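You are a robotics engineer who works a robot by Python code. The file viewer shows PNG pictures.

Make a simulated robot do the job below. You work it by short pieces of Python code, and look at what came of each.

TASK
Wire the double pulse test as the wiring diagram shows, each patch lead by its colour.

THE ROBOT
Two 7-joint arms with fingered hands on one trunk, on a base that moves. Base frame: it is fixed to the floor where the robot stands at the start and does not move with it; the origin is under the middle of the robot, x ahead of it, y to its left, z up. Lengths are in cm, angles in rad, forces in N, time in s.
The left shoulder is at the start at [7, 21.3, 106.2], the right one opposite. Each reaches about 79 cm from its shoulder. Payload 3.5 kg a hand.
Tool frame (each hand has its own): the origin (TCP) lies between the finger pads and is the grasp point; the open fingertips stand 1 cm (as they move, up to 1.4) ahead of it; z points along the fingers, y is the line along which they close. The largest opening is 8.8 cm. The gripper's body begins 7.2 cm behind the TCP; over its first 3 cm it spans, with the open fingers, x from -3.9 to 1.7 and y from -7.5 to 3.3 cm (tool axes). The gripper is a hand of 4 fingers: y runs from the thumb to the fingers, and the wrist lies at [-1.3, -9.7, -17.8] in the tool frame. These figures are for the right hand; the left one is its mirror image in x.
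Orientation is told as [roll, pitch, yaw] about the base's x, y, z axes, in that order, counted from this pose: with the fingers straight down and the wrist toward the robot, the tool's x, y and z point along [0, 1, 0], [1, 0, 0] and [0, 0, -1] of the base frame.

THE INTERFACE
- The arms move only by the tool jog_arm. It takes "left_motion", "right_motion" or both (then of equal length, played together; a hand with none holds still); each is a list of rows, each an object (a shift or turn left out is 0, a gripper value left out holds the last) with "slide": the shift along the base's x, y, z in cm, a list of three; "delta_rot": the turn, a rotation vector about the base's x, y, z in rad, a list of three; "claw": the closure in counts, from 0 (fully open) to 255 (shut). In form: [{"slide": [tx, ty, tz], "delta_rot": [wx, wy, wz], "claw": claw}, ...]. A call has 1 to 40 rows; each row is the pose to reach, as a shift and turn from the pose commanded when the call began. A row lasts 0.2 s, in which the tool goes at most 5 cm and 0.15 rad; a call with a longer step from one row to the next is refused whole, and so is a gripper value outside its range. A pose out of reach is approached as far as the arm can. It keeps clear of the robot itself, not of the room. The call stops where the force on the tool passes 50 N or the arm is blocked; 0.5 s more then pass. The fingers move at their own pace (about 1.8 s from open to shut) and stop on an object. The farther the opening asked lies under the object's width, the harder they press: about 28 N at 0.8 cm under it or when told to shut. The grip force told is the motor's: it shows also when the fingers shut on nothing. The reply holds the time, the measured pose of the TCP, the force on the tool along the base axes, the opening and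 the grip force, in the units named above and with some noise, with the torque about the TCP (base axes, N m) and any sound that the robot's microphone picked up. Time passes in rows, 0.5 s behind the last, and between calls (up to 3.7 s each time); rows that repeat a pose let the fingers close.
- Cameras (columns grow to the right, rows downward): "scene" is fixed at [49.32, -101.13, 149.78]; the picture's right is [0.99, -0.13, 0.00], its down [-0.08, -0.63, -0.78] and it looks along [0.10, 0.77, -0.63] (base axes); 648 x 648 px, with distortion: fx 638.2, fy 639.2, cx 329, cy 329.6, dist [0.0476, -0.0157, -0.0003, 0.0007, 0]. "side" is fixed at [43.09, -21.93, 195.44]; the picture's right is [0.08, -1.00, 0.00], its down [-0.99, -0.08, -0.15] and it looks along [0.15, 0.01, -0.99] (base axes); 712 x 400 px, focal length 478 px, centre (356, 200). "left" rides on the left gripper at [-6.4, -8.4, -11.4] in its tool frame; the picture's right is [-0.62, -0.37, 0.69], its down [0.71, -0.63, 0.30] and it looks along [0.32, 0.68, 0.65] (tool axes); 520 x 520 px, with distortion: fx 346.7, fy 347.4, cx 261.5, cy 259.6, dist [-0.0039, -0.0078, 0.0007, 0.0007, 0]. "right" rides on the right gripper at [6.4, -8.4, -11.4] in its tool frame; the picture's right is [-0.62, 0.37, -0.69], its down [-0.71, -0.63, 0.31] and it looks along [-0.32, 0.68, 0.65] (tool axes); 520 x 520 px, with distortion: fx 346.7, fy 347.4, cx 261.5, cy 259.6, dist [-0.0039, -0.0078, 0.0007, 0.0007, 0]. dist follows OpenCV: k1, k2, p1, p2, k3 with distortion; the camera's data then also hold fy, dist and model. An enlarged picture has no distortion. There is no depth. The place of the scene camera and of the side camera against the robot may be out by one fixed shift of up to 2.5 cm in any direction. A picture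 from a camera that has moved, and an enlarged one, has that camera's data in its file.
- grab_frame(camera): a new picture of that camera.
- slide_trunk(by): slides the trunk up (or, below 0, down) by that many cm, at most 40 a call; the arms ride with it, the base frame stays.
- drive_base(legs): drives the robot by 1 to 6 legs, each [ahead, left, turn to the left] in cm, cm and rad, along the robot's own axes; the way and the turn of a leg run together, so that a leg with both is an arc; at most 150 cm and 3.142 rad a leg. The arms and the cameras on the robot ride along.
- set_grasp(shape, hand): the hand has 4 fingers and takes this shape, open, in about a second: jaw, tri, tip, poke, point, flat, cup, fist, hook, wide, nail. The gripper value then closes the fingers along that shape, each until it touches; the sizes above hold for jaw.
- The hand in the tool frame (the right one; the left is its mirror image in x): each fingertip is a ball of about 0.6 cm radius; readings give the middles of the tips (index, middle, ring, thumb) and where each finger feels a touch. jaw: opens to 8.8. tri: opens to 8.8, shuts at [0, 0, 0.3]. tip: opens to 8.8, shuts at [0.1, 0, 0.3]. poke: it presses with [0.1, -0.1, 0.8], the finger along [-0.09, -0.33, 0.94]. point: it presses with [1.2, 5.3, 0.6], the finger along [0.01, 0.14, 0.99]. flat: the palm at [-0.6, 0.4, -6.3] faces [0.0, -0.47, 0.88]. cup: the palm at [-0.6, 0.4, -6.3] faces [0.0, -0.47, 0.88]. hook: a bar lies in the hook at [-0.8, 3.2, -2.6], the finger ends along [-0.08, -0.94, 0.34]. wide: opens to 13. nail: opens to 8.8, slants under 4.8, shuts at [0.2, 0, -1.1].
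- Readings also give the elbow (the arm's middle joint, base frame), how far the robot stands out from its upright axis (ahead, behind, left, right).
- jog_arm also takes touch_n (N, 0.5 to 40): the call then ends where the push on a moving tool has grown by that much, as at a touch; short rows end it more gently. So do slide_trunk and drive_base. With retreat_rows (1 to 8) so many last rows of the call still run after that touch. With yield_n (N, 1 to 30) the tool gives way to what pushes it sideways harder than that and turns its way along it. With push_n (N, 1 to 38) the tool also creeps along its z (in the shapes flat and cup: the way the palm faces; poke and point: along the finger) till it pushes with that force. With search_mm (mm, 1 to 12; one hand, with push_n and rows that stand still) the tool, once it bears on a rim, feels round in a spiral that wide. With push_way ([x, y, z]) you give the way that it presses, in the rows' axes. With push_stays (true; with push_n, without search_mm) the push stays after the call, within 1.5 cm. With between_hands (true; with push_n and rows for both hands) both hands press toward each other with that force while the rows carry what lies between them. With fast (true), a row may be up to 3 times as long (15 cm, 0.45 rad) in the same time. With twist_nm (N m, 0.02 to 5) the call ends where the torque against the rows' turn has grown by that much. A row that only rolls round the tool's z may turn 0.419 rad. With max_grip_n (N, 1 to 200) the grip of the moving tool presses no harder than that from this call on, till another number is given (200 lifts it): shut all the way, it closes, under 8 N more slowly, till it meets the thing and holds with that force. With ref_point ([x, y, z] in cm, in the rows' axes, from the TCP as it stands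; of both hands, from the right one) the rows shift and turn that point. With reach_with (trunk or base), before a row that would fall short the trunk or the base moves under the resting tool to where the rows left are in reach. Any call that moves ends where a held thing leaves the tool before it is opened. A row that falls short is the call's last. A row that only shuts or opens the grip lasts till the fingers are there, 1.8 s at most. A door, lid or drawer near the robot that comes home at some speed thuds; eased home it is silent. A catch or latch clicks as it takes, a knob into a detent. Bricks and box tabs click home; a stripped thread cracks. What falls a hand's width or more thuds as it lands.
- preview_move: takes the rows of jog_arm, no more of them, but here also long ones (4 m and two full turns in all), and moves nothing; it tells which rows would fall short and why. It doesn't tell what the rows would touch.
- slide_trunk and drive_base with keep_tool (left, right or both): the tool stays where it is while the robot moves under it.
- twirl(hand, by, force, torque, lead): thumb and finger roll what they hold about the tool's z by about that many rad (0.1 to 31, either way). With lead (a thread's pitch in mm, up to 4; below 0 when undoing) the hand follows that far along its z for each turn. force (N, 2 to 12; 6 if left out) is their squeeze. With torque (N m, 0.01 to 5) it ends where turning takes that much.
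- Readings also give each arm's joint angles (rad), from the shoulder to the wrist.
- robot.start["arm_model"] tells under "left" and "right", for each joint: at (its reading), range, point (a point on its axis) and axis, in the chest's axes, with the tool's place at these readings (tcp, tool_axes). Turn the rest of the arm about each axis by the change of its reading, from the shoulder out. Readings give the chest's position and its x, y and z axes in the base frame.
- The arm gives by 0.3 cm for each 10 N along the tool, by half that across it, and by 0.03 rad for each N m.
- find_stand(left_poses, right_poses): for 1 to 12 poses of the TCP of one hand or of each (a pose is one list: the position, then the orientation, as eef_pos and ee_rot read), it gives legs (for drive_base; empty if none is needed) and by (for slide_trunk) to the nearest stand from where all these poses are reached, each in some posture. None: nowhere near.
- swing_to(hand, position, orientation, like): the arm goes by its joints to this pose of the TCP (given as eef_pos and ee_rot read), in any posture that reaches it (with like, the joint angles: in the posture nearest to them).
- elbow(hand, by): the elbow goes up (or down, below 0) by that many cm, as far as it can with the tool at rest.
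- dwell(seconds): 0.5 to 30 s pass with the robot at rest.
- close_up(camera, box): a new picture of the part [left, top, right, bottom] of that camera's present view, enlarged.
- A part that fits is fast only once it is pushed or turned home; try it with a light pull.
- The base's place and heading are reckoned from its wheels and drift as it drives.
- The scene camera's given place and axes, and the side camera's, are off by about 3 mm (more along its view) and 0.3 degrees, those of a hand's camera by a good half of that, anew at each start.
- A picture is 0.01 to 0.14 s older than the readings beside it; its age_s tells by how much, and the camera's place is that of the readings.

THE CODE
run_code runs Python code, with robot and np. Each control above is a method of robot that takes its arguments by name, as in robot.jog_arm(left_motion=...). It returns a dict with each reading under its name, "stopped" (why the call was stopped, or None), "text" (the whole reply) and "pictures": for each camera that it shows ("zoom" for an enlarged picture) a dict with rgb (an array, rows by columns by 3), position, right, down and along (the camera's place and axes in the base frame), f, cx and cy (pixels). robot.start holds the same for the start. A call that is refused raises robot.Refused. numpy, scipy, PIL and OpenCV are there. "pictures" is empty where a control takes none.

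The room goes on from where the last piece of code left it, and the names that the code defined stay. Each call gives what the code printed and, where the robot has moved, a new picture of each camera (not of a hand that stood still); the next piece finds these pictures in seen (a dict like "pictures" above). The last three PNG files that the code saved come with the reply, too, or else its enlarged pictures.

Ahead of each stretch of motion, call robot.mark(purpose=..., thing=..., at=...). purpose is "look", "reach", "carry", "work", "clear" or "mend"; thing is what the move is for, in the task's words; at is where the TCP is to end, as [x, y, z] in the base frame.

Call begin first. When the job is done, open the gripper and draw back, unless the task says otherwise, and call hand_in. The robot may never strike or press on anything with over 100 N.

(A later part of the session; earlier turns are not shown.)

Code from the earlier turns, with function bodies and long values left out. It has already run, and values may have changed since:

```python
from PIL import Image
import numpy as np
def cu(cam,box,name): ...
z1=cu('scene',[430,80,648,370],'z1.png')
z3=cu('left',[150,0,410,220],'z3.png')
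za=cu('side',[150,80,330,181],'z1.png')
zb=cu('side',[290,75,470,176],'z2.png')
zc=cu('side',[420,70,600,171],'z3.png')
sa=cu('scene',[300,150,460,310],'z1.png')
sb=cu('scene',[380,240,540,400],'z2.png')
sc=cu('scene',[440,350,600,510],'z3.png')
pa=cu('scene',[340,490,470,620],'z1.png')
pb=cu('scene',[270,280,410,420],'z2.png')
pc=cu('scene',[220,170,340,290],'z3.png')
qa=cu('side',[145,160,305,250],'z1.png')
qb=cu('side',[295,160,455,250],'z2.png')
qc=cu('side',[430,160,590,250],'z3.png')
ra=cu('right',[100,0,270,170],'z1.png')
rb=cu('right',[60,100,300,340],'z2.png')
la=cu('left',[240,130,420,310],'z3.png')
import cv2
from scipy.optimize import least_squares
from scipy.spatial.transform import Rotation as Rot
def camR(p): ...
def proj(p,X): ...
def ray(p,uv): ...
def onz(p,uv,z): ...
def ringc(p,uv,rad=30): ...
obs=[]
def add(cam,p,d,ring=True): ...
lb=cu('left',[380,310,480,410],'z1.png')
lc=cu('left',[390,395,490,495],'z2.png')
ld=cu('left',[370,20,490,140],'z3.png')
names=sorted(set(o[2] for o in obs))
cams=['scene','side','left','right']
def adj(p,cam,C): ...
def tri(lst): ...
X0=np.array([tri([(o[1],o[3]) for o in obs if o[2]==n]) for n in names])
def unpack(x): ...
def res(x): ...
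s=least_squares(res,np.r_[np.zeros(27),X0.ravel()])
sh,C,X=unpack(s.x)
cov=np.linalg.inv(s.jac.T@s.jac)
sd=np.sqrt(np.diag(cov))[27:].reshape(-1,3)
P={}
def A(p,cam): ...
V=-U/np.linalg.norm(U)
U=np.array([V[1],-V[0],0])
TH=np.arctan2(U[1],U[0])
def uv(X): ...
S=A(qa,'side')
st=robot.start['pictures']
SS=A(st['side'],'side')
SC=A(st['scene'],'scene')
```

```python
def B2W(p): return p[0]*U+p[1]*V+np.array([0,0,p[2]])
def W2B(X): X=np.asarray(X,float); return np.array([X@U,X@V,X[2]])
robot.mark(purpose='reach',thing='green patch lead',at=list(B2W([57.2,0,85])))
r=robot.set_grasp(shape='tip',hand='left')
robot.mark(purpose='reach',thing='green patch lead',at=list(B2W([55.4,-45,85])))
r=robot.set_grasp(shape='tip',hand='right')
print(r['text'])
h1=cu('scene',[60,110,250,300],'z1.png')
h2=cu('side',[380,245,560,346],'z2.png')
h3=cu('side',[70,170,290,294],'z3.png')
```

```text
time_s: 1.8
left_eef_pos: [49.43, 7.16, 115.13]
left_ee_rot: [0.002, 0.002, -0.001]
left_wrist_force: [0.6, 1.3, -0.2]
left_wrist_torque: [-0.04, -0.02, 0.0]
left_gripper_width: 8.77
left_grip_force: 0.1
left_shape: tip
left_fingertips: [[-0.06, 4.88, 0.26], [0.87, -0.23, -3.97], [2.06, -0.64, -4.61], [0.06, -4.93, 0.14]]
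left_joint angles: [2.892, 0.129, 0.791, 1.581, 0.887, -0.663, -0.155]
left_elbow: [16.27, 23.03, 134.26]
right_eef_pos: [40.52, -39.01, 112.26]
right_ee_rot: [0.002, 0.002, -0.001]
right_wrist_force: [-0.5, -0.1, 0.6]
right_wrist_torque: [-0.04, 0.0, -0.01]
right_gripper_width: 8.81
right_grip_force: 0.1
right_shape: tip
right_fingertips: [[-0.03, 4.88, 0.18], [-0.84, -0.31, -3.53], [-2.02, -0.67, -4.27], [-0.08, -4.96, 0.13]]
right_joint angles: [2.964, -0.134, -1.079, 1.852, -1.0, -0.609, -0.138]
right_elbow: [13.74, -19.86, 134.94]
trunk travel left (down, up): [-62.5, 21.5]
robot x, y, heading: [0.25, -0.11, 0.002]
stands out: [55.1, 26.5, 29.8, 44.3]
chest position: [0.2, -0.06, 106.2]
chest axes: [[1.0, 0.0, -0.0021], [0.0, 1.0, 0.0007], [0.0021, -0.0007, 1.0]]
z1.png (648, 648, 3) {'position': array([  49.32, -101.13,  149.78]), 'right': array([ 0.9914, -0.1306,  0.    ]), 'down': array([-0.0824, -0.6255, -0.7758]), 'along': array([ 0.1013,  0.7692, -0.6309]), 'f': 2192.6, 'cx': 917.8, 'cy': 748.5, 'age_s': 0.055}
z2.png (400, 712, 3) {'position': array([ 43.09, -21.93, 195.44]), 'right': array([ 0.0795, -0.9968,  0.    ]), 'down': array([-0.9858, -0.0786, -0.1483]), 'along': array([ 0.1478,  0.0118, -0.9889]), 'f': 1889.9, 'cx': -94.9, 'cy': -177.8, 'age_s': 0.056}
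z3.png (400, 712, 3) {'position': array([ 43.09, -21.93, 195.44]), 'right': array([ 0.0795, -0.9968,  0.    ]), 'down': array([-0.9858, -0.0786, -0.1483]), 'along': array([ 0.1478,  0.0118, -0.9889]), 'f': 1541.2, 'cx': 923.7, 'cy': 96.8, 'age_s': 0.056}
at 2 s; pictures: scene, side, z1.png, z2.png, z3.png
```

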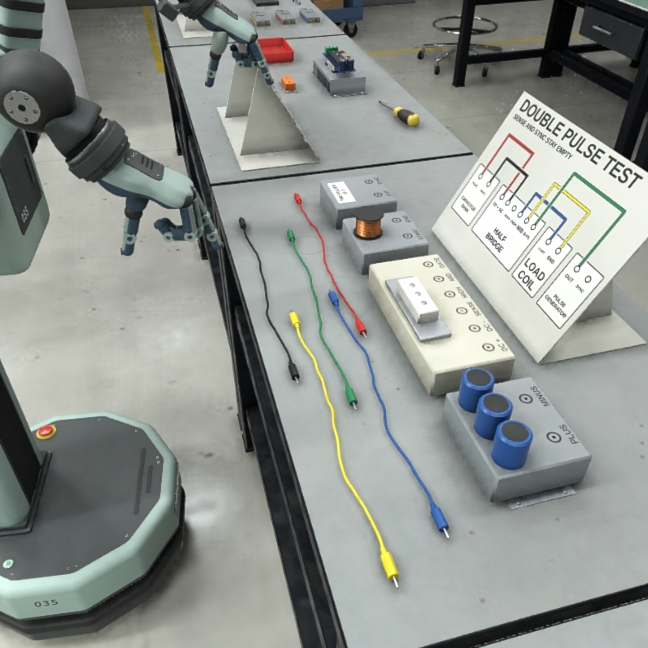

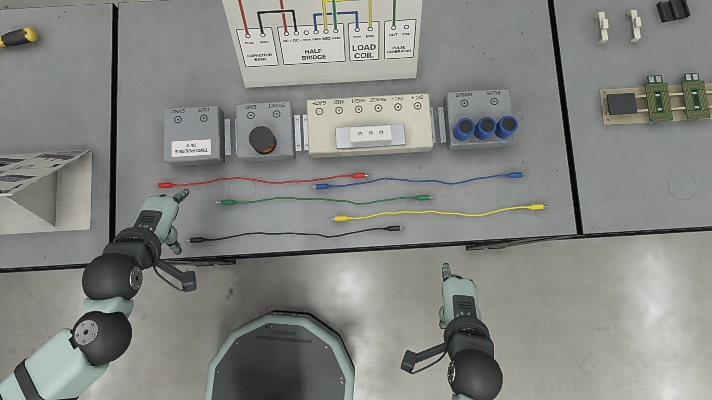

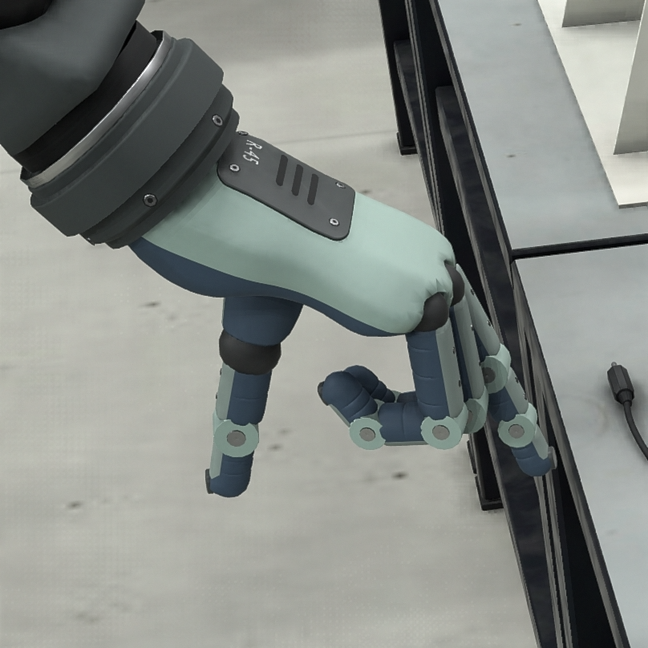

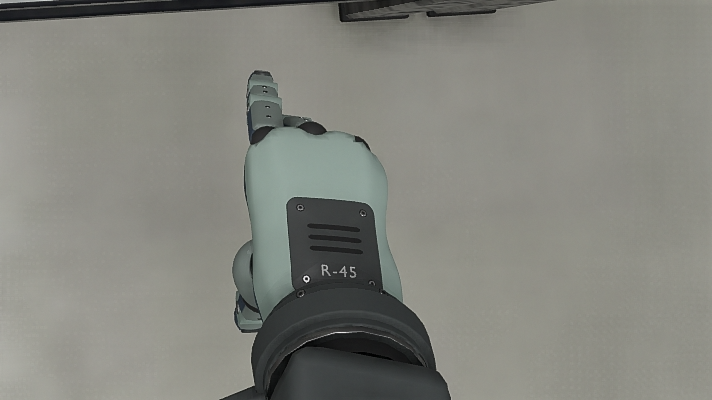

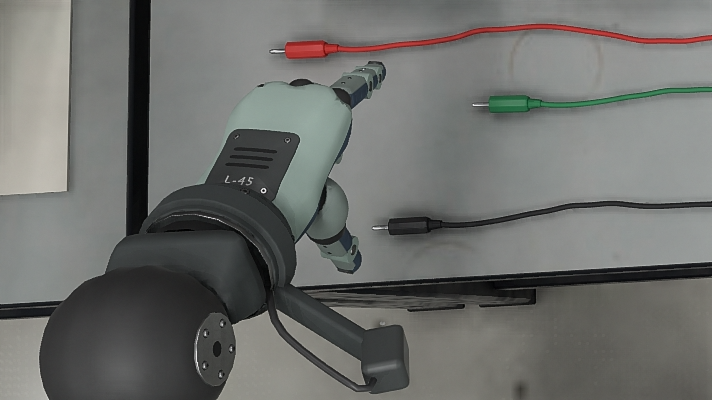

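```python
R0=np.array([[0,1,0],[1,0,0],[0,0,-1.]]).T
def rpy2R(e): return Rot.from_euler('xyz',e).as_matrix()@R0
def R2rpy(R): return Rot.from_matrix(R@R0.T).as_euler('xyz')
last=r
def pose(h,r=None):
    r=r or last
    return np.array(r[h+'_eef_pos'],float),rpy2R(r[h+'_ee_rot'])
pR,RR=pose('right'); pL,RL=pose('left')
def onplane(p,uv,p0,n):
    d=ray(p,uv); return p['position']+d*((p0-p['position'])@n)/(d@n)
H=A(h1,'scene')
def tp(px,x): 
    X=onplane(H,px,pR+RR[:,0]*x,RR[:,0]); return np.round((X-pR)@RR,2)
for n,px,x in [('ringMCP',(430,313),-2.6),('ringPIP',(441,431),-2.9),('ringDIP',(367,435),-2.8),('ringtip',(343,392),-2.02),('midtip',(362,385),-.84),('midPIP',(470,412),-1.2),('idxPIP',(489,376),-.1),('idxDIP',(516,431),-.5),('idxtip',(535,461),0),('thIP',(236,437),-.6),('thtip',(230,478),0),('thMCP',(250,352),0),('wristring',(120,140),-1.3)]: print(n,tp(px,x))
H2=A(h2,'side')
for n,px,z in [('idxMCP',(263,136),-7),('midMCP',(312,128),-7),('ringMCP',(362,143),-7),('palmR',(387,185),-8),('palmL',(246,170),-8),('thumb',(234,265),-7)]:
    X=onplane(H2,px,pR+RR[:,2]*z,RR[:,2]); print(n,np.round((X-pR)@RR,2))
H3=A(h3,'side')
for px in [(385,325),(408,332),(408,390),(365,395),(360,340),(285,300)]:
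    X=onplane(H3,px,pL+RL[:,2]*-12,RL[:,2]); print('cam',px,np.round((X-pL)@RL,2))
a=robot.grab_frame(camera='right'); Image.fromarray(a['pictures']['right']['rgb']).save('z1.png')
h4=cu('scene',[140,0,300,100],'z2.png')
h5=cu('side',[385,320,505,388],'z3.png')
```

```text
ringMCP [-2.6   2.24 -7.16]
ringPIP [-2.9   2.07 -3.28]
ringDIP [-2.8  -0.19 -3.24]
ringtip [-2.02 -0.8  -4.35]
midtip [-0.84 -0.37 -3.9 ]
midPIP [-1.2   2.86 -2.9 ]
idxPIP [-0.1   3.51 -3.53]
idxDIP [-0.5   4.16 -1.7 ]
idxtip [-0.    4.61 -0.23]
thIP [-0.6  -4.57 -2.18]
thtip [-0.   -5.17 -0.33]
thMCP [-0.   -3.71 -4.82]
wristring [ -1.3   -5.8  -12.46]
idxMCP [ 1.67  2.36 -7.  ]
midMCP [-0.28  2.83 -7.  ]
ringMCP [-2.31  2.41 -7.  ]
palmR [-3.13  0.85 -8.  ]
palmL [ 2.46  0.97 -8.  ]
thumb [ 2.55 -2.8  -7.  ]
cam (385, 325) [ -6.21  -8.32 -12.  ]
cam (408, 332) [ -7.27  -8.54 -12.  ]
cam (408, 390) [ -7.6  -11.05 -12.  ]
cam (365, 395) [ -5.74 -11.42 -12.  ]
cam (360, 340) [ -5.19  -9.06 -12.  ]
cam (285, 300) [ -1.63  -7.59 -12.  ]
z2.png (648, 648, 3) {'position': array([  49.32, -101.13,  149.78]), 'right': array([ 0.9914, -0.1306,  0.    ]), 'down': array([-0.0824, -0.6255, -0.7758]), 'along': array([ 0.1013,  0.7692, -0.6309]), 'f': 2607.6, 'cx': 765.6, 'cy': 1339.0, 'age_s': 0.055}
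z3.png (400, 712, 3) {'position': array([ 43.09, -21.93, 195.44]), 'right': array([ 0.0795, -0.9968,  0.    ]), 'down': array([-0.9858, -0.0786, -0.1483]), 'along': array([ 0.1478,  0.0118, -0.9889]), 'f': 2810.5, 'cx': -167.5, 'cy': -705.9, 'age_s': 0.056}
at 2 s; pictures: z1.png, z2.png, z3.png
```

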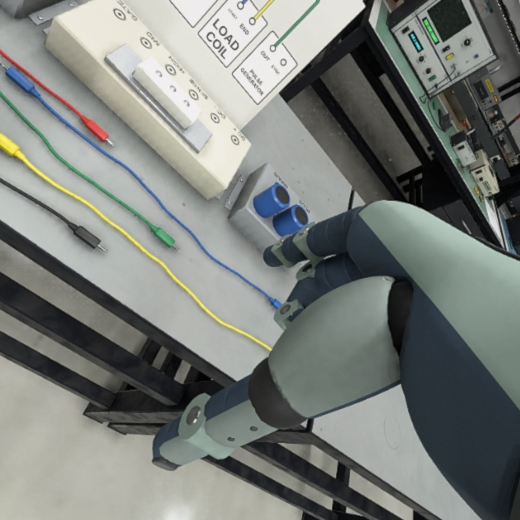

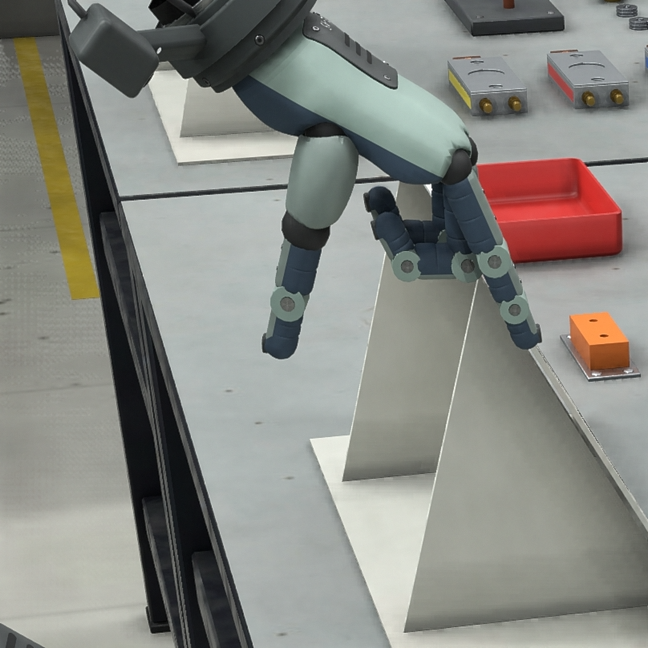

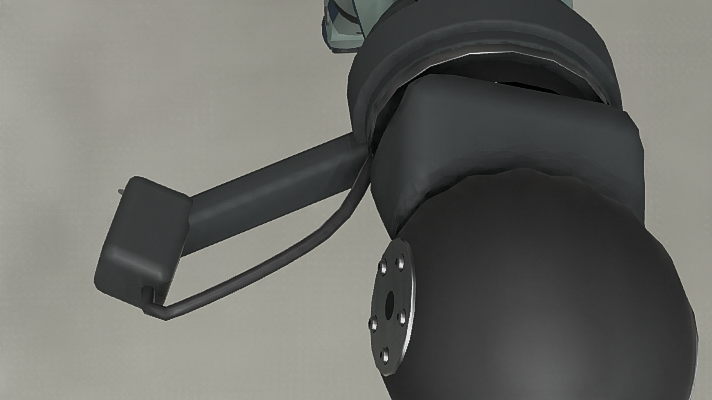

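```python
AM=robot.start['arm_model']
def fk(h,q,full=False):
    m=AM[h]; R=np.eye(3); t=np.zeros(3); pts=[]; axs=[]
    for i in range(7):
        a=np.array(m['axis'][i]); a=a/np.linalg.norm(a); p=np.array(m['point'][i])
        pts.append(R@p+t); axs.append(R@a)
        Ri=Rot.from_rotvec(a*(q[i]-m['at'][i])).as_matrix()
        t=R@(p-Ri@p)+t; R=R@Ri
    T=R@np.array(m['tcp'])+t; RT=R@np.array(m['tool_axes']).T
    return (T,RT,np.array(pts),np.array(axs)) if full else (T,RT)
def ik(h,p,R,q0,iters=60,wm=0.02):
    lo,hi=np.array(AM[h]['range']).T; q=np.array(q0,float); mid=(lo+hi)/2; half=(hi-lo)/2
    for it in range(iters):
        T,RT,pts,axs=fk(h,q,True)
        e=np.r_[(p-T)/20,Rot.from_matrix(R@RT.T).as_rotvec()]
        J=np.r_[np.cross(axs,T-pts).T/20,axs.T]
        Ji=J.T@np.linalg.inv(J@J.T+1e-3*np.eye(6))
        g=-((q-mid)/half)**7/half*(wm*10 if it<iters-10 else 0)
        dq=Ji@e+(np.eye(7)-Ji@J)@g
        dq*=min(1,0.3/max(np.abs(dq).max(),1e-9))
        q=np.clip(q+dq,lo,hi)
    T,RT,pts,_=fk(h,q,True)
    err=np.linalg.norm(p-T)+20*np.linalg.norm(Rot.from_matrix(R@RT.T).as_rotvec())
    return q,err,np.minimum(q-lo,hi-q).min(),pts[3]
def Rx(a): return Rot.from_rotvec([a,0,0]).as_matrix()
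def Ry(a): return Rot.from_rotvec([0,a,0]).as_matrix()
def Rz(a): return Rot.from_rotvec([0,0,a]).as_matrix()
SG={'right':1,'left':-1}
D=np.radians
# bench-frame orientations
def Rpick(h,th,yaw=0): return Rz(yaw)@Rx(-SG[h]*th)@R0
def Rins(h,th,phi): return Rz(SG[h]*(phi-np.pi/2))@Rx(SG[h]*(np.pi/2-th))@R0
q0={h:np.array(last[h+'_joint angles']) for h in SG}
def test(h,pb,Rb,stand,zc):
    p=np.array(pb)-np.array([stand[0],stand[1],zc])
    q,e,m,el=ik(h,p,Rb,q0[h])
    return q,e,m,el+np.array([stand[0],stand[1],zc])
for su in (5,10,15):
  for zc in (106,116,126):
    s=f'su {su} zc {zc}: '
    for pu in (48.7,55.5,62):
        q,e,m,el=test('right',[pu,-22.5,84.9],Rpick('right',D(48)),(su,0),zc); s+=f'| pick{pu} e{e:.1f} m{m:.2f} '
    for phi in (60,90):
        q,e,m,el=test('right',[76.6,-10,91],Rins('right',D(48),D(phi)),(su,0),zc); s+=f'| ins{phi} e{e:.1f} m{m:.2f} q4 {q[3]:.2f} '
    print(s)
```

```text
su 5 zc 106: | pick48.7 e0.0 m0.16 | pick55.5 e0.0 m0.23 | pick62 e0.0 m0.26 | ins60 e0.0 m0.36 q4 1.30 | ins90 e0.0 m0.48 q4 0.78 
su 5 zc 116: | pick48.7 e0.0 m0.09 | pick55.5 e0.0 m0.19 | pick62 e0.0 m0.24 | ins60 e0.0 m0.36 q4 1.20 | ins90 e0.0 m0.50 q4 0.59 
su 5 zc 126: | pick48.7 e0.0 m0.10 | pick55.5 e0.0 m0.20 | pick62 e0.0 m0.22 | ins60 e0.0 m0.35 q4 0.94 | ins90 e0.5 m0.23 q4 0.27 
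su 10 zc 106: | pick48.7 e0.0 m0.10 | pick55.5 e0.0 m0.18 | pick62 e0.0 m0.24 | ins60 e0.0 m0.41 q4 1.59 | ins90 e0.0 m0.46 q4 1.23 
su 10 zc 116: | pick48.7 e0.0 m0.01 | pick55.5 e0.0 m0.12 | pick62 e0.0 m0.21 | ins60 e0.0 m0.41 q4 1.50 | ins90 e0.0 m0.47 q4 1.12 
su 10 zc 126: | pick48.7 e0.0 m0.01 | pick55.5 e0.0 m0.13 | pick62 e0.0 m0.22 | ins60 e0.0 m0.39 q4 1.28 | ins90 e0.0 m0.49 q4 0.81 
su 15 zc 106: | pick48.7 e3.6 m0.00 | pick55.5 e0.0 m0.12 | pick62 e0.0 m0.20 | ins60 e0.0 m0.44 q4 1.83 | ins90 e0.0 m0.47 q4 1.54 
su 15 zc 116: | pick48.7 e3.8 m0.00 | pick55.5 e0.0 m0.04 | pick62 e0.0 m0.14 | ins60 e0.0 m0.45 q4 1.75 | ins90 e0.0 m0.48 q4 1.45 
su 15 zc 126: | pick48.7 e4.5 m0.00 | pick55.5 e0.0 m0.04 | pick62 e0.0 m0.15 | ins60 e0.0 m0.43 q4 1.54 | ins90 e0.0 m0.49 q4 1.21
at 2 s; pictures: none, as the robot has not moved
```

```python
PB={k:W2B(v) for k,v in P.items()}
for sv in (-20,-17,-14):
  for su in (6,9):
    s=f'stand {su},{sv}: '
    for h,pb,Rb in [('left',[57.2,0,84.9],Rpick('left',D(48))),('right',[55.4,-45,84.9],Rpick('right',D(48))),('left',[76.6,4.5,91],Rins('left',D(48),D(70))),('right',[76.6,-22.4,91],Rins('right',D(48),D(70)))]:
        q,e,m,el=test(h,pb,Rb,(su,sv),106); s+=f'\n   {h} e{e:.1f} m{m:.2f} {np.round(q,2)} {np.round(el)}'
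    print(s)
```

```text
stand 6,-20: 
   left e0.0 m0.18 [ 2.19 -0.22  0.54  1.84  1.23  0.13 -0.03] [ 37.  -7. 121.]
   right e0.0 m0.26 [ 2.24 -0.14  0.45  2.01  1.16  0.24  0.02] [ 37. -36. 122.]
   left e0.0 m0.98 [ 1.99  0.66  0.7   1.2   0.17 -0.2  -0.09] [ 36.  18. 114.]
   right e0.0 m0.33 [ 2.12 -0.07  0.22  1.23 -0.07  0.01  0.75] [ 39. -38. 119.]
stand 9,-20: 
   left e0.0 m0.16 [ 2.23 -0.25  0.57  1.97  1.25  0.13  0.09] [ 40.  -7. 121.]
   right e0.0 m0.24 [ 2.27 -0.16  0.47  2.14  1.19  0.25  0.15] [ 39. -35. 123.]
   left e0.0 m0.90 [ 2.07  0.74  0.68  1.39  0.19 -0.11 -0.11] [ 37.  20. 115.]
   right e0.0 m0.36 [ 2.21 -0.04  0.27  1.42 -0.03  0.11  0.71] [ 41. -39. 121.]
stand 6,-17: 
   left e0.0 m0.12 [ 2.17 -0.28  0.59  1.77  1.27  0.08 -0.03] [ 37.  -5. 120.]
   right e0.0 m0.32 [ 2.26 -0.08  0.38  2.04  1.11  0.31 -0.01] [ 37. -35. 123.]
   left e0.0 m0.97 [ 2.    0.61  0.72  1.24  0.19 -0.14 -0.05] [ 37.  20. 114.]
   right e0.0 m0.35 [ 2.14 -0.05  0.12  1.26 -0.17  0.02  0.76] [ 39. -36. 120.]
stand 9,-17: 
   left e0.0 m0.10 [ 2.22 -0.3   0.62  1.9   1.29  0.07  0.09] [ 39.  -6. 121.]
   right e0.0 m0.30 [ 2.28 -0.11  0.4   2.17  1.15  0.32  0.11] [ 40. -34. 123.]
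   left e0.0 m0.90 [ 2.07  0.7   0.7   1.43  0.21 -0.05 -0.06] [ 38.  22. 115.]
   right e0.0 m0.38 [ 2.23 -0.02  0.17  1.45 -0.13  0.12  0.72] [ 41. -37. 122.]
stand 6,-14: 
   left e0.0 m0.06 [ 2.15 -0.34  0.63  1.68  1.32  0.03 -0.05] [ 37.  -4. 119.]
   right e0.0 m0.37 [ 2.27 -0.03  0.3   2.06  1.04  0.37 -0.06] [ 37. -34. 123.]
   left e0.0 m0.96 [ 2.    0.56  0.73  1.27  0.21 -0.08 -0.  ] [ 37.  21. 115.]
   right e0.0 m0.37 [ 2.15 -0.03  0.03  1.28 -0.26  0.03  0.76] [ 39. -34. 120.]
stand 9,-14: 
   left e0.0 m0.04 [ 2.2  -0.36  0.67  1.82  1.33  0.01  0.07] [ 39.  -5. 120.]
   right e0.0 m0.32 [ 2.29 -0.05  0.32  2.19  1.09  0.4   0.06] [ 40. -33. 123.]
   left e0.0 m0.90 [ 2.07  0.64  0.71  1.45  0.23  0.01 -0.01] [ 39.  24. 116.]
   right e0.0 m0.39 [ 2.24 -0.01  0.07  1.46 -0.24  0.12  0.72] [ 41. -35. 122.]
at 2 s; pictures: none, as the robot has not moved
```

```python
def leg_to(stand_b,r=None):
    r=r or last
    x,y,h=r['robot x, y, heading']; tw=B2W([stand_b[0],stand_b[1],0])[:2]
    d=Rz(-h)[:2,:2]@(tw-np.array([x,y])); th=TH-h
    if abs(th)>1e-3:
        Vm=np.array([[np.sin(th),-(1-np.cos(th))],[1-np.cos(th),np.sin(th)]])/th; d=np.linalg.solve(Vm,d)
    return [float(d[0]),float(d[1]),float(th)]
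def brief(r):
    print('t',r['time_s'],'stopped',r['stopped'],'base',r['robot x, y, heading'],'chest z',r['chest position'][2])
    for h in ('left','right'):
        print(' ',h,'B',np.round(W2B(r[h+'_eef_pos']),2),'rot',r[h+'_ee_rot'],'F',r[h+'_wrist_force'],'w',r[h+'_gripper_width'],'g',r[h+'_grip_force'],'q',np.round(r[h+'_joint angles'],2))
    std=('time_s','left_','right_','trunk travel','robot x','stands out','chest ')
    for l in r['text'].split('\n'):
        if not l.startswith(std) or 'touch' in l or 'mean' in l: print('  >',l)
robot.mark(purpose='reach',thing='green patch lead',at=list(B2W([57.2,0,85])))
lg=leg_to((7,-20)); print(lg)
last=robot.drive_base(legs=[lg]); brief(last); print(last['pictures'].keys())
```

```text
[8.14225559586578, -19.351405213343764, 0.13952967892369672]
t 3.9 stopped None base [9.57, -18.98, 0.143] chest z 106.06
  left B [ 56.15 -13.08 115.15] rot [0.004, 0.003, 0.138] F [0.7, 0.9, 0.0] w 8.77 g 0.0 q [ 2.89  0.13  0.79  1.58  0.89 -0.66 -0.16]
  right B [ 47.2  -59.21 112.17] rot [0.003, 0.002, 0.14] F [0.7, -0.1, 1.3] w 8.81 g 0.1 q [ 2.96 -0.13 -1.08  1.85 -1.   -0.61 -0.14]
dict_keys([])
at 4 s; pictures: scene, right, left, side
```

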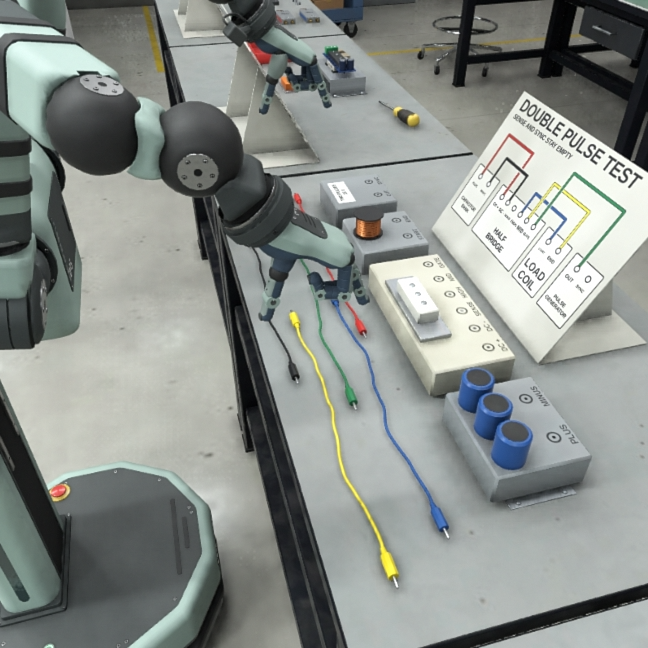

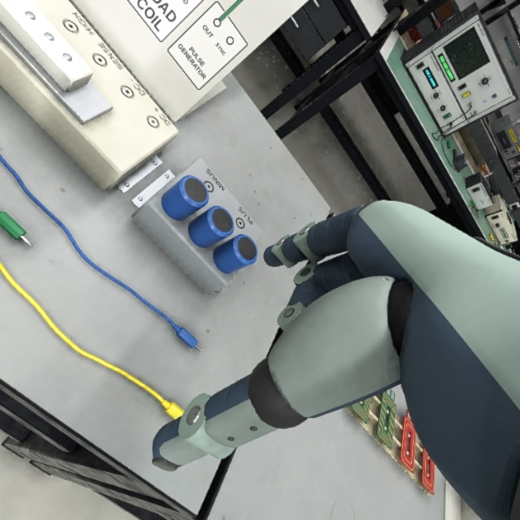

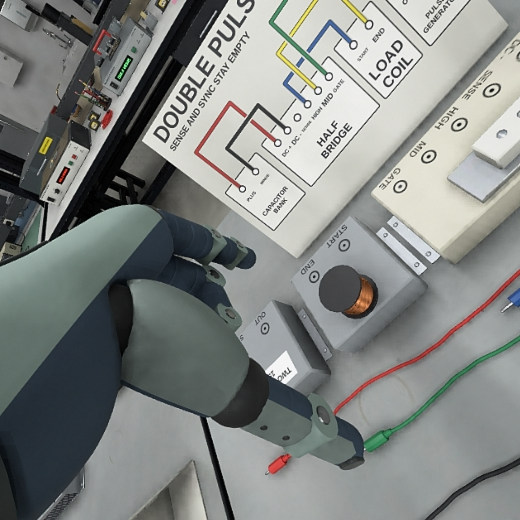

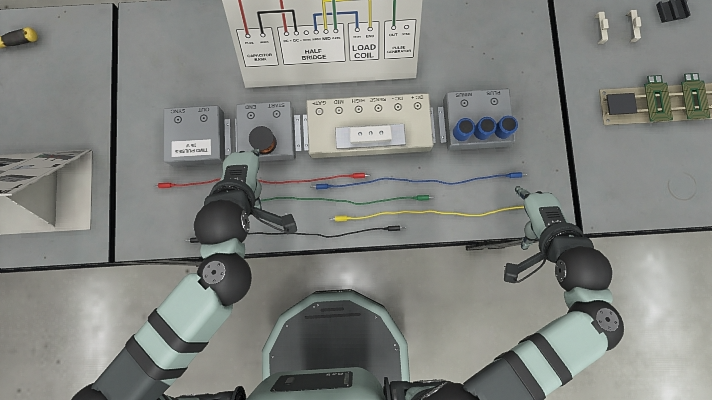

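```python
SOCK=['SYNC','OUT','END','START','GATE','MID','HIGH','SENSE','DCm','DCp','MINUS','PLUS']
SIZE={'scene':(648,648),'side':(712,400),'left':(520,520),'right':(520,520)}
def frame(cam): return robot.grab_frame(camera=cam)['pictures'][cam]
def zoom_px(cam,c,half):
    W,Hh=SIZE[cam]; hy=half*Hh/W
    cx=min(max(c[0],half),W-half); cy=min(max(c[1],hy),Hh-hy)
    return robot.close_up(camera=cam,box=[int(round(cx-half)),int(round(cy-hy)),int(round(cx+half)),int(round(cy+hy))])['pictures']['zoom']
# state of the calibration: camera errors in the camera's own frame, drift per stand
CAL={c:np.zeros(6) for c in cams}; DR={0:np.zeros(3),1:np.zeros(3)}; STAND=1
BASE={0:np.array([.25,-.11]),1:np.array(last['robot x, y, heading'][:2])}
def driftRT(k,DR=None):
    DR=DR or globals()['DR']
    d=DR[k]; R=Rz(d[2]); b=np.r_[BASE[k],0]
    return R,b-R@b+np.r_[d[:2],0]   # world = R odo + t
def cal(p,cam,k=None,CAL_=None,DR_=None,noise=None):
    e=(CAL_ or CAL)[cam]
    if noise is not None: e=e+noise
    R=camR(p); q=dict(p)
    pos=p['position']+e[:3]@R; R=Rot.from_rotvec(e[3:]).as_matrix()@R
    if cam in SG:
        Rd,td=driftRT(STAND if k is None else k,DR_); pos=Rd@pos+td; R=R@Rd.T
    q['position']=pos; q['right'],q['down'],q['along']=R
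    return q
for c in cams:
    R=camR(st[c]); CAL[c]=np.r_[R@C[c][0],-(R@C[c][1])]
def ringfit(p,X,tol=0.5,r_out=0.88):
    # fit the dark ring round a socket in the plane of the box top
    n=121; s=1.5; g=np.linspace(-s,s,n); gx,gy=np.meshgrid(g,g)
    pts=X+gx[...,None]*U+gy[...,None]*V; px=proj(p,pts).astype(np.float32)
    Hh,W=p['rgb'].shape[:2]
    if px.min()<0 or px[...,0].max()>W or px[...,1].max()>Hh: return None
    im=cv2.remap(cv2.cvtColor(p['rgb'],cv2.COLOR_RGB2GRAY).astype(np.float32),px[...,0],px[...,1],cv2.INTER_LINEAR)
    st_=2*s/(n-1); m=int(1.0/st_); t=np.arange(-m,m+1)*st_; rr=np.hypot(*np.meshgrid(t,t))
    T=1-np.clip((0.11-np.abs(rr-0.77))/0.04+0.5,0,1); mask=((rr>0.4)&(rr<1.0)).astype(np.float32)
    cc=cv2.matchTemplate(im,T.astype(np.float32),cv2.TM_CCOEFF_NORMED,mask=mask); cc[~np.isfinite(cc)]=0
    j,i=np.unravel_index(cc.argmax(),cc.shape)
    if min(i,j)==0 or i==cc.shape[1]-1 or j==cc.shape[0]-1: return None
    di=0.5*(cc[j,i-1]-cc[j,i+1])/(cc[j,i-1]-2*cc[j,i]+cc[j,i+1]); dj=0.5*(cc[j-1,i]-cc[j+1,i])/(cc[j-1,i]-2*cc[j,i]+cc[j+1,i])
    off=np.array([g[i+m]+di*st_,g[j+m]+dj*st_])
    return proj(p,X+off[0]*U+off[1]*V),off,cc.max()
OBS=[]; PIC={}
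for c,p,k,uv_ in obs:
    if k in SOCK:
        f=ringfit(cal(p,c,0),P[k]); print(c,k,None if f is None else (np.round(f[0]-uv_,1),np.round(f[1],2),round(f[2],2)))
        if f is not None: uv_=f[0]
    OBS.append(dict(cam=c,p={a:b for a,b in p.items() if a!='rgb'},k=k,uv=uv_,stand=0,pic=c+'0',sd=0.5 if k in SOCK else 1.5))
def rings(cam,tag,minscore=0.75,keep=True,verbose=True):
    f0=frame(cam); pc=cal(f0,cam); n=0; out=[]
    for k in SOCK:
        c=(P[k]-pc['position'])@camR(pc).T
        if c[2]<3: continue
        px=proj(pc,P[k])
        if px.min()<15 or px.max()>505: continue
        half=max(44,2.0/c[2]*347*1.3)
        z=zoom_px(cam,px,half); f=ringfit(cal(z,cam),P[k])
        if f is not None and f[2]>minscore:
            out.append(f'{k} {np.round(f[1],2)} {f[2]:.2f}')
            if keep: OBS.append(dict(cam=cam,p={a:b for a,b in z.items() if a!='rgb'},k=k,uv=f[0],stand=STAND,pic=cam+tag,sd=0.7))
    if verbose: print(cam,'; '.join(out))
rings('left','1'); rings('right','1')
Image.fromarray(frame('side')['rgb']).save('z1.png')
```

```text
side SYNC (array([ 0., -0.]), array([ 0., -0.]), np.float32(0.96))
side OUT (array([ 0., -0.]), array([-0., -0.]), np.float32(0.95))
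side END (array([ 0., -0.]), array([0.  , 0.01]), np.float32(0.96))
side START (array([ 0., -0.]), array([-0.,  0.]), np.float32(0.95))
side GATE (array([ 0., -0.]), array([ 0., -0.]), np.float32(0.96))
side MID (array([ 0. , -0.1]), array([-0., -0.]), np.float32(0.96))
side HIGH (array([-0., -0.]), array([-0.01, -0.01]), np.float32(0.95))
side SENSE (array([-0., -0.]), array([-0.,  0.]), np.float32(0.96))
side DCm (array([-0., -0.]), array([0.  , 0.01]), np.float32(0.95))
side DCp (array([-0., -0.]), array([0., 0.]), np.float32(0.96))
side MINUS (array([-0., -0.]), array([ 0.01, -0.  ]), np.float32(0.95))
side PLUS (array([-0. , -0.1]), array([ 0.01, -0.  ]), np.float32(0.95))
scene SYNC (array([0.1, 0. ]), array([ 0., -0.]), np.float32(0.94))
scene OUT (array([-0., -0.]), array([0., 0.]), np.float32(0.94))
scene END (array([ 0.1, -0.1]), array([ 0., -0.]), np.float32(0.95))
scene START (array([-0., -0.]), array([-0., -0.]), np.float32(0.94))
scene GATE (array([-0. , -0.1]), array([0., 0.]), np.float32(0.95))
scene MID (array([-0.1, -0.1]), array([0., 0.]), np.float32(0.96))
scene HIGH (array([-0. , -0.1]), array([-0.  ,  0.01]), np.float32(0.95))
scene SENSE (array([-0. , -0.1]), array([0., 0.]), np.float32(0.96))
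scene DCm (array([-0. , -0.1]), array([0.  , 0.01]), np.float32(0.96))
scene DCp (array([-0. , -0.1]), array([0., 0.]), np.float32(0.96))
scene MINUS (array([ 0. , -0.1]), array([0.  , 0.01]), np.float32(0.95))
scene PLUS (array([-0.1, -0.2]), array([0.  , 0.01]), np.float32(0.94))
right GATE (array([0.2, 0. ]), array([0.01, 0.  ]), np.float32(0.96))
right MID (array([0.2, 0.1]), array([ 0.01, -0.01]), np.float32(0.95))
right HIGH (array([0.2, 0.1]), array([ 0.02, -0.02]), np.float32(0.95))
right SENSE (array([0.2, 0.1]), array([ 0.01, -0.01]), np.float32(0.95))
right DCm (array([ 0.1, -0.1]), array([ 0.01, -0.01]), np.float32(0.95))
right DCp (array([0.2, 0. ]), array([ 0.02, -0.01]), np.float32(0.95))
left START (array([-0.1, -0.1]), array([ 0.01, -0.  ]), np.float32(0.9))
left END (array([-0.1, -0. ]), array([ 0.01, -0.  ]), np.float32(0.94))
left OUT (array([-0.1, -0.1]), array([ 0.01, -0.  ]), np.float32(0.93))
left SYNC (array([-0.2, -0. ]), array([0.01, 0.01]), np.float32(0.94))
left GATE (array([-0.4, -0. ]), array([0.01, 0.  ]), np.float32(0.95))
left MID (array([-0.4,  0.1]), array([0.01, 0.  ]), np.float32(0.95))
left HIGH (array([-0.5,  0.1]), array([0.01, 0.01]), np.float32(0.95))
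left OUT [-0.17 -0.24] 0.91; END [-0.19 -0.28] 0.92; START [-0.2 -0.3] 0.91; GATE [-0.21 -0.33] 0.92; MID [-0.22 -0.34] 0.93; HIGH [-0.23 -0.35] 0.93; SENSE [-0.23 -0.34] 0.92
right HIGH [-0.43 -0.25] 0.95; SENSE [-0.43 -0.25] 0.95; DCm [-0.43 -0.24] 0.95; DCp [-0.42 -0.24] 0.95; MINUS [-0.39 -0.23] 0.82; PLUS [-0.39 -0.23] 0.94
at 4 s; pictures: z1.png
```

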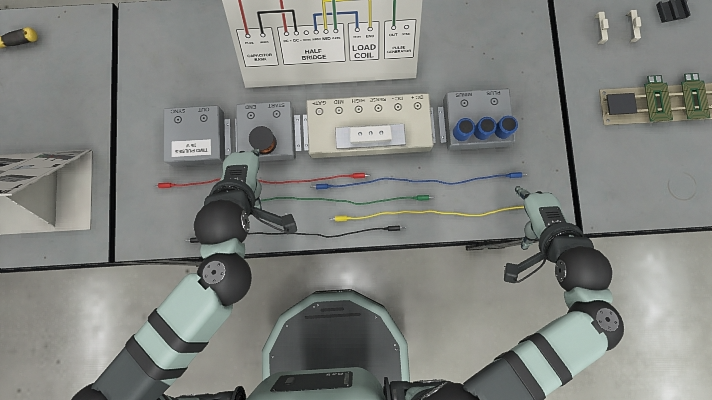

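```python
from scipy.spatial.transform import Slerp
from scipy.interpolate import CubicSpline, PchipInterpolator
def bundle(verbose=True):
    global P,PB
    nm=sorted(set(o['k'] for o in OBS)); stands=sorted(k for k in DR if k>0); pics=sorted(set(o['pic'] for o in OBS if o['cam'] in SG))
    groups={}
    for o in OBS: groups.setdefault((o['cam'],o['pic'],o['stand']),[]).append(o)
    G=[]
    for (c,pic,k),L in groups.items():
        xy=np.array([[(o['uv'][0]-o['p']['cx'])/o['p']['f'],(o['uv'][1]-o['p']['cy'])/o['p']['f']] for o in L])
        w=np.array([o['p']['f']/o['sd'] for o in L]); idx=[nm.index(o['k']) for o in L]
        base=dict(position=np.mean([o['p']['position'] for o in L],0))
        Rm=Rot.from_matrix(np.array([camR(o['p']) for o in L])).mean().as_matrix(); base['right'],base['down'],base['along']=Rm
        base.update(f=1.,cx=0.,cy=0.); G.append((c,pic,k,base,xy,w,idx))
    def un(x):
        Cc={c:x[3+6*i:9+6*i] for i,c in enumerate(cams)}; n=27
        Dd={0:np.zeros(3)}
        for k in stands: Dd[k]=x[n:n+3]; n+=3
        N={}
        for pc in pics: N[pc]=x[n:n+6]; n+=6
        return x[:3],Cc,Dd,N,x[n:].reshape(-1,3)
    si=[nm.index(k) for k in SOCK]; pi_=[i for i in range(len(nm)) if i not in si]
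    def rs(x):
        sh,Cc,Dd,N,X=un(x); r=[sh/1.5]
        for c in cams:
            if c in SG: r+=[Cc[c][:3]/0.18,Cc[c][3:]/0.0025]
            else: r+=[(Cc[c][:3]-camR(st[c])@sh)/0.3,Cc[c][3:]/0.004]
        for k in stands: r.append((Dd[k]-Dd[k-1])/np.array([1,1,0.02]))
        for pc in pics: r.append(N[pc]/np.array([.04,.04,.04,.0015,.0015,.0015]))
        r.append((X[si,2]-X[si,2].mean())/0.01); r.append((X[pi_,2]-X[pi_,2].mean())/0.05)
        for c,pic,k,base,xy,w,idx in G:
            r.append(((proj(cal(base,c,k,Cc,Dd,N.get(pic)),X[idx])-xy)*w[:,None]).ravel())
        return np.concatenate(r)
    x0=np.r_[sh,np.concatenate([CAL[c] for c in cams]),np.concatenate([DR[k] for k in stands]),np.zeros(6*len(pics)),np.array([P[k] for k in nm]).ravel()]
    s=least_squares(rs,x0,x_scale='jac',max_nfev=15)
    _,Cc,Dd,N,X=un(s.x); CAL.update(Cc); DR.update(Dd)
    for k,x in zip(nm,X): P[k]=x
    PB={k:W2B(v) for k,v in P.items()}
    if verbose:
        print('cost',round(s.cost,1),'n',len(OBS),'drift',np.round(DR[STAND],4),'z sock',round(X[si,2].mean(),2),'z plug',round(X[pi_,2].mean(),2))
        for c in SG: print(' ',c,np.round(CAL[c],4))
bundle()
RB=Rz(TH)
def wpose(h,r=None):
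    p,R=pose(h,r); Rd,td=driftRT(STAND); return Rd@p+td,Rd@R
def bpose(h,r=None):
    p,R=wpose(h,r); return RB.T@p,RB.T@R
def b2odo(pb,Rb):
    Rd,td=driftRT(STAND); return Rd.T@(RB@np.asarray(pb,float)-td),Rd.T@RB@Rb
PINCH=np.array([0,0,0.28])
def tcp_for(pinch_b,Rb): return np.asarray(pinch_b,float)-Rb@PINCH
def path(h,way,n=None,vmax=3.5,wmax=0.11):
    # way: list of (tcp_b,Rb); a smooth path from the present pose through them
    p0,R0_=pose(h); ps=[p0]; rv=[np.zeros(3)]
    for pb,Rb in way:
        p,R=b2odo(pb,Rb); ps.append(p); rv.append(Rot.from_matrix(R@R0_.T).as_rotvec())
    ps=np.array(ps)-p0; rv=np.array(rv)
    seg=np.maximum(np.maximum(np.linalg.norm(np.diff(ps,axis=0),axis=1)/vmax,np.linalg.norm(np.diff(rv,axis=0),axis=1)/wmax),1e-3)
    s=np.r_[0,np.cumsum(seg)]; need=int(np.ceil(s[-1]*1.3))+1
    if n is None: return need
    t=np.arange(1,n+1)/n; e=0.25
    tt=np.where(t<e,t*t/(2*e),np.where(t>1-e,1-e-(1-t)**2/(2*e),t-e/2))/(1-e)
    F=PchipInterpolator(s/s[-1],np.c_[ps,rv])(tt)
    return [dict(slide=[float(a) for a in f[:3]],delta_rot=[float(a) for a in f[3:]]) for f in F]
def rows(ways,claw=None,n=None,**kw):
    n=n or max(path(h,w,**kw) for h,w in ways.items()); out={}
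    for h,w in ways.items():
        R_=path(h,w,n,**kw)
        if claw and h in claw:
            for x in R_: x['claw']=int(claw[h])
        out[h+'_motion']=R_
    return out
def go(ways,claw=None,n=None,vmax=3.5,wmax=0.11,**kw):
    global last
    m=rows(ways,claw,n,vmax=vmax,wmax=wmax); last=robot.jog_arm(**m,**kw); brief(last); return last
def mark(purpose,thing,pb): robot.mark(purpose=purpose,thing=thing,at=[float(a) for a in b2odo(pb,np.eye(3))[0]])
TILT=D(47); GRIP=2.95
Sq=cal(qa,'side'); Sb=cal(qb,'side'); Sc=cal(qc,'side'); ZP=np.mean([P[k][2] for k in P if len(k)==2])
PLUG={}
for k,(S_,a,b) in dict(gL=(Sq,(316,189),(411,186.5)),gR=(Sb,(621,166),(527,169)),kL=(Sq,(178,358),(274,353)),kR=(Sb,(493,300),(397,306)),yL=(Sb,(153,263),(248,258.5)),yR=(Sc,(526,205),(432,210)),bL=(Sb,(68,121),(163,116)),bR=(Sc,(432,64),(338,69)),rR=(Sb,(336,67),(243,71))).items():
    t=W2B(onz(S_,a,ZP)); e_=W2B(onz(S_,b,ZP)); d=(t-e_)/np.linalg.norm(t-e_); PLUG[k]=(t,d); print(k,np.round(t,2),np.round(d,3),round(np.linalg.norm(t-e_),2))
def grasp_pose(h,k,dz=0.0):
    t,d=PLUG[k]; yaw=np.arctan2(d[1],d[0])+SG[h]*np.pi/2; R=Rpick(h,TILT,yaw)
    return tcp_for(t-GRIP*d+np.array([0,0,dz]),R),R
ways={'left':[grasp_pose('left','gL',4.0)],'right':[grasp_pose('right','gR',4.0)]}
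m=rows(ways,dict(left=180,right=180)); print(len(m['left_motion'])); print(robot.preview_move(**m)['text'])
```

```text
cost 6.3 n 76 drift [0.299  0.2483 0.0006] z sock 89.19 z plug 84.79
  right [ 0.0445 -0.047   0.0932  0.0009 -0.0012  0.    ]
  left [ 0.0151  0.0948 -0.0636 -0.0016 -0.0022  0.0012]
gL [57.32  3.13 84.79] [0.033 0.999 0.   ] 5.04
gR [ 55.46 -48.44  84.79] [-0.028 -1.     0.   ] 5.0
kL [48.79 10.51 84.79] [0.008 1.    0.   ] 5.03
kR [ 48.75 -41.11  84.79] [ 0.003 -1.     0.   ] 5.07
yL [ 51.78 -23.34  84.79] [0.012 1.    0.   ] 5.02
yR [ 51.78 -74.99  84.79] [-0.006 -1.     0.   ] 5.0
bL [ 59.65 -19.21  84.79] [0.006 1.    0.   ] 5.07
bR [ 59.65 -70.87  84.79] [-0.006 -1.     0.   ] 5.05
rR [ 61.72 -33.66  84.79] [-0.016 -1.     0.   ] 4.98
12
right hand would fall short: row 4, 5, 6, 7, 8, 9, 10, 11, 12 (row 4: the arm would meet the robot's body; short by 3.0 cm and 0.087 rad; another posture of the arm reaches the last pose; with reach_with the robot looks for a place from which the rows are in reach)
left fingertips at the last pose, as now bent (base frame): [[61.0, 8.6, 88.9], [56.1, 5.7, 92.3], [55.7, 6.0, 93.7], [51.1, 7.5, 89.0]]
right fingertips at the last pose, as now bent (base frame): [[65.7, -36.6, 89.0], [60.2, -34.7, 92.5], [59.9, -35.2, 93.8], [55.8, -37.7, 89.1]]
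at 4 s; pictures: scene, side
```

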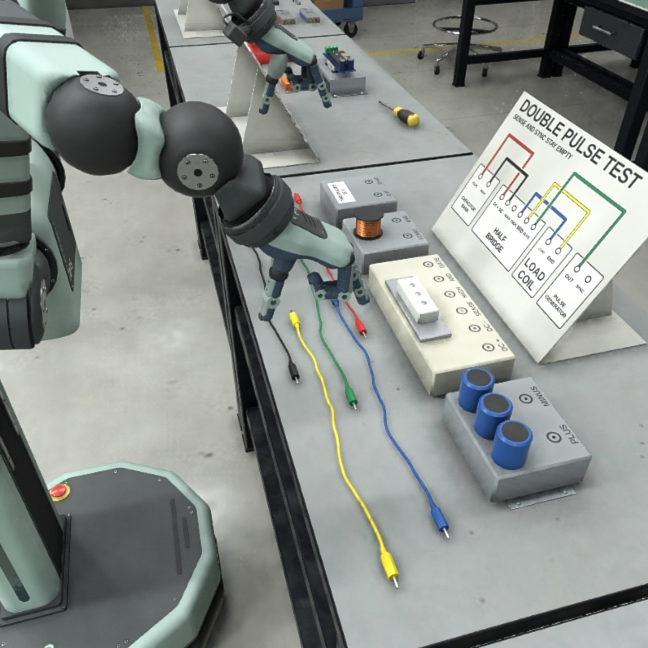

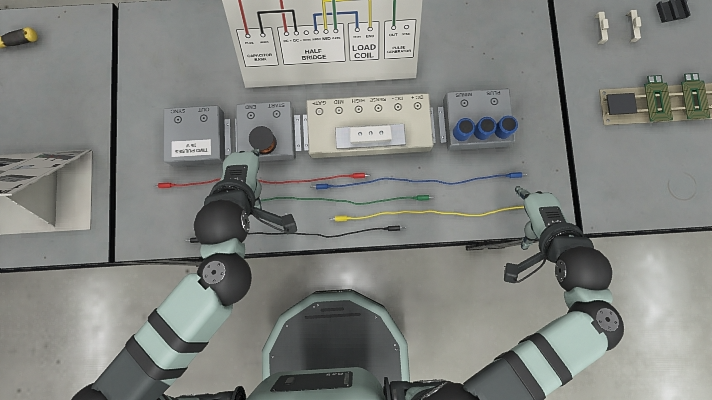

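```python
def pv(ways,**kw):
    m=rows(ways,None,**kw); t=robot.preview_move(**m)['text']; return len(list(m.values())[0]),[l for l in t.split('\n') if 'fingertips' not in l]
gp=grasp_pose('right','gR',4.0)
for wp,th in [([54,-50,103],0),([56,-46,100],10),([58,-45,104],10),([55,-50,96],0),([60,-48,100],20),([52,-45,105],0)]:
    print(wp,th,pv({'right':[(np.array(wp,float),Rpick('right',D(th))),gp]}))
```

```text
[54, -50, 103] 0 (17, ["right hand would fall short: row 8, 12 (row 8: the arm would meet the robot's body; short by 1.0 cm and 0.017 rad; another posture of the arm reaches the last pose; with reach_with the robot looks for a place from which the rows are in reach)"])
[56, -46, 100] 10 (16, ["right hand would fall short: row 5, 7, 12 (row 5: the arm would meet the robot's body; short by 1.8 cm and 0.017 rad; another posture of the arm reaches the last pose; with reach_with the robot looks for a place from which the rows are in reach)"])
[58, -45, 104] 10 (16, ["right hand would fall short: row 5, 7, 10 (row 5: the arm would meet the robot's body; short by 0.8 cm and 0.0 rad; another posture of the arm reaches the last pose; with reach_with the robot looks for a place from which the rows are in reach)"])
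[55, -50, 96] 0 (19, ["right hand would fall short: row 11 (row 11: the arm would meet the robot's body; short by 1.2 cm and 0.052 rad; another posture of the arm reaches the last pose; with reach_with the robot looks for a place from which the rows are in reach)"])
[60, -48, 100] 20 (15, ["right hand would fall short: row 5, 9 (row 5: the arm would meet the robot's body; short by 1.0 cm and 0.017 rad; another posture of the arm reaches the last pose; with reach_with the robot looks for a place from which the rows are in reach)"])
[52, -45, 105] 0 (17, ["right hand would fall short: row 5, 6, 7, 8, 9, 10, 11, 12, 13, 14, 15, 16, 17 (row 5: the arm would meet the robot's body; short by 3.5 cm and 0.0 rad; another posture of the arm reaches the last pose; with reach_with the robot looks for a place from which the rows are in reach)"])
at 4 s; pictures: scene, side
```

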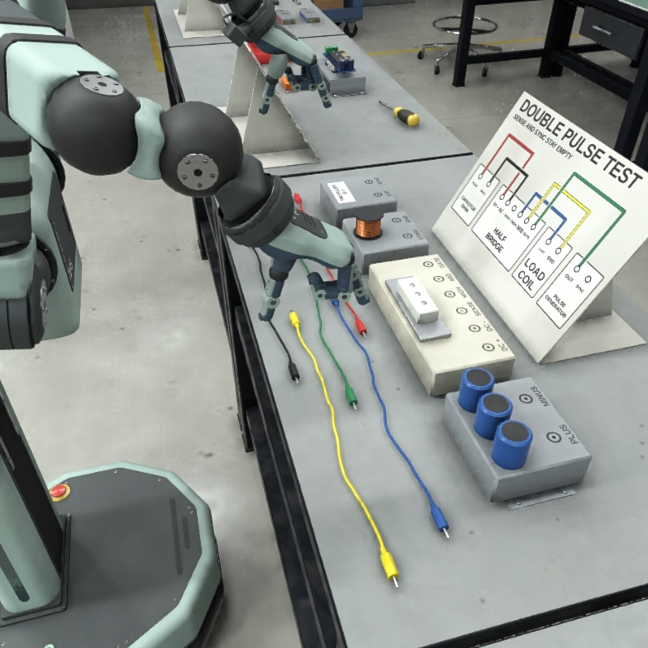

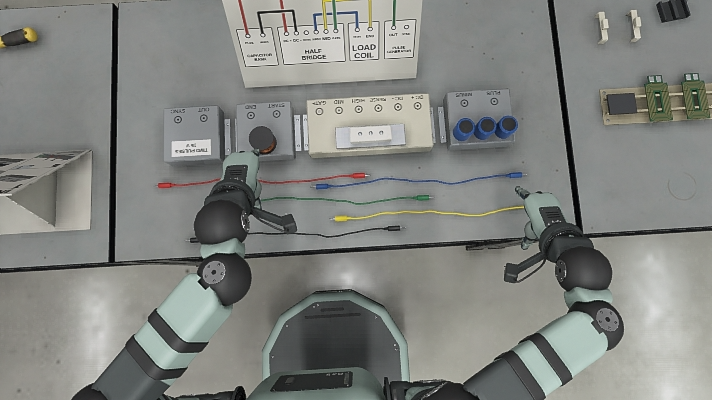

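```python
def chest(r=None):
    r=r or last
    return np.array(r['chest position'],float),np.array(r['chest axes'],float).T
def ikb(h,pb,Rb,q_init,fix=None):
    p,R=b2odo(pb,Rb); c,Rc=chest(); p=Rc.T@(p-c); R=Rc.T@R
    lo,hi=np.array(AM[h]['range']).T
    def f(q):
        T,RT=fk(h,q); e=[(T-p)/20,Rot.from_matrix(R@RT.T).as_rotvec()]
        if fix: e.append([0.1*(q[fix[0]]-fix[1])])
        return np.concatenate(e)
    s=least_squares(f,np.clip(q_init,lo+1e-3,hi-1e-3),bounds=(lo,hi)); return s.x,np.linalg.norm(f(s.x)[:6])*20
gp=grasp_pose('right','gR',0)
for q2 in (-0.3,-0.15,0,0.15,0.3):
    q,e=ikb('right',*gp,[2.24,-0.14,0.45,2.01,1.16,0.24,0.02],(1,q2)); print(np.round(q,2),round(e,2),np.round(fk('right',q,True)[2][3]))
gp=grasp_pose('right','gR',4.0)
for w in ([([58,-58,100],0),([58,-50,93],25)],[([62,-56,102],0),([60,-48,94],25)],[([58,-60,98],10)],[([62,-55,100],20)],[([60,-62,102],0),([58,-52,94],30)]):
    ww={'right':[(np.array(wp,float),Rpick('right',D(th))) for wp,th in w]+[gp]}
    print(w,pv(ww)); print('   slow',pv(ww,n=26))
```

```text
[ 2.33 -0.3   0.3   2.06  0.95  0.17  0.12] 0.0 [ 29. -12.  17.]
[ 2.27 -0.15  0.44  2.05  1.14  0.22  0.07] 0.0 [ 31. -16.  17.]
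[ 2.19 -0.    0.59  2.02  1.34  0.29  0.02] 0.0 [ 32. -20.  15.]
[ 2.13  0.08  0.69  2.01  1.47  0.34 -0.01] 0.02 [ 33. -22.  14.]
[ 2.13  0.09  0.69  2.01  1.47  0.34 -0.01] 0.07 [ 33. -22.  14.]
[([58, -58, 100], 0), ([58, -50, 93], 25)] (17, ["right hand would fall short: row 10 (row 10: the arm would meet the robot's body; short by 2.4 cm and 0.122 rad; another posture of the arm reaches the last pose; with reach_with the robot looks for a place from which the rows are in reach)"])
   slow (26, ["right hand would fall short: row 15 (row 15: the arm would meet the robot's body; short by 1.5 cm and 0.07 rad; another posture of the arm reaches the last pose; with reach_with the robot looks for a place from which the rows are in reach)"])
[([62, -56, 102], 0), ([60, -48, 94], 25)] (18, ["right hand would fall short: row 10 (row 10: the arm would meet the robot's body; short by 1.0 cm and 0.035 rad; another posture of the arm reaches the last pose; with reach_with the robot looks for a place from which the rows are in reach)"])
   slow (26, ["right hand would fall short: row 15 (row 15: the arm would meet the robot's body; short by 2.1 cm and 0.087 rad; another posture of the arm reaches the last pose; with reach_with the robot looks for a place from which the rows are in reach)"])
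[([58, -60, 98], 10)] (16, ["right hand would fall short: row 10 (row 10: the arm would meet the robot's body; short by 1.2 cm and 0.035 rad; another posture of the arm reaches the last pose; with reach_with the robot looks for a place from which the rows are in reach)"])
   slow (26, ["right hand would fall short: row 17 (row 17: the arm would meet the robot's body; short by 1.5 cm and 0.052 rad; another posture of the arm reaches the last pose; with reach_with the robot looks for a place from which the rows are in reach)"])
[([62, -55, 100], 20)] (15, ["right hand would fall short: row 8 (row 8: the arm would meet the robot's body; short by 2.4 cm and 0.07 rad; another posture of the arm reaches the last pose; with reach_with the robot looks for a place from which the rows are in reach)"])
   slow (26, ["right hand would fall short: row 13 (row 13: the arm would meet the robot's body; short by 0.7 cm and 0.017 rad; another posture of the arm reaches the last pose; with reach_with the robot looks for a place from which the rows are in reach)"])
[([60, -62, 102], 0), ([58, -52, 94], 30)] (17, ["right hand would fall short: row 11 (row 11: the arm would meet the robot's body; short by 2.8 cm and 0.122 rad; another posture of the arm reaches the last pose; with reach_with the robot looks for a place from which the rows are in reach)"])
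   slow (26, ["right hand would fall short: row 16 (row 16: the arm would meet the robot's body; short by 0.7 cm and 0.035 rad; another posture of the arm reaches the last pose; with reach_with the robot looks for a place from which the rows are in reach)"])
at 4 s; pictures: scene, side
```

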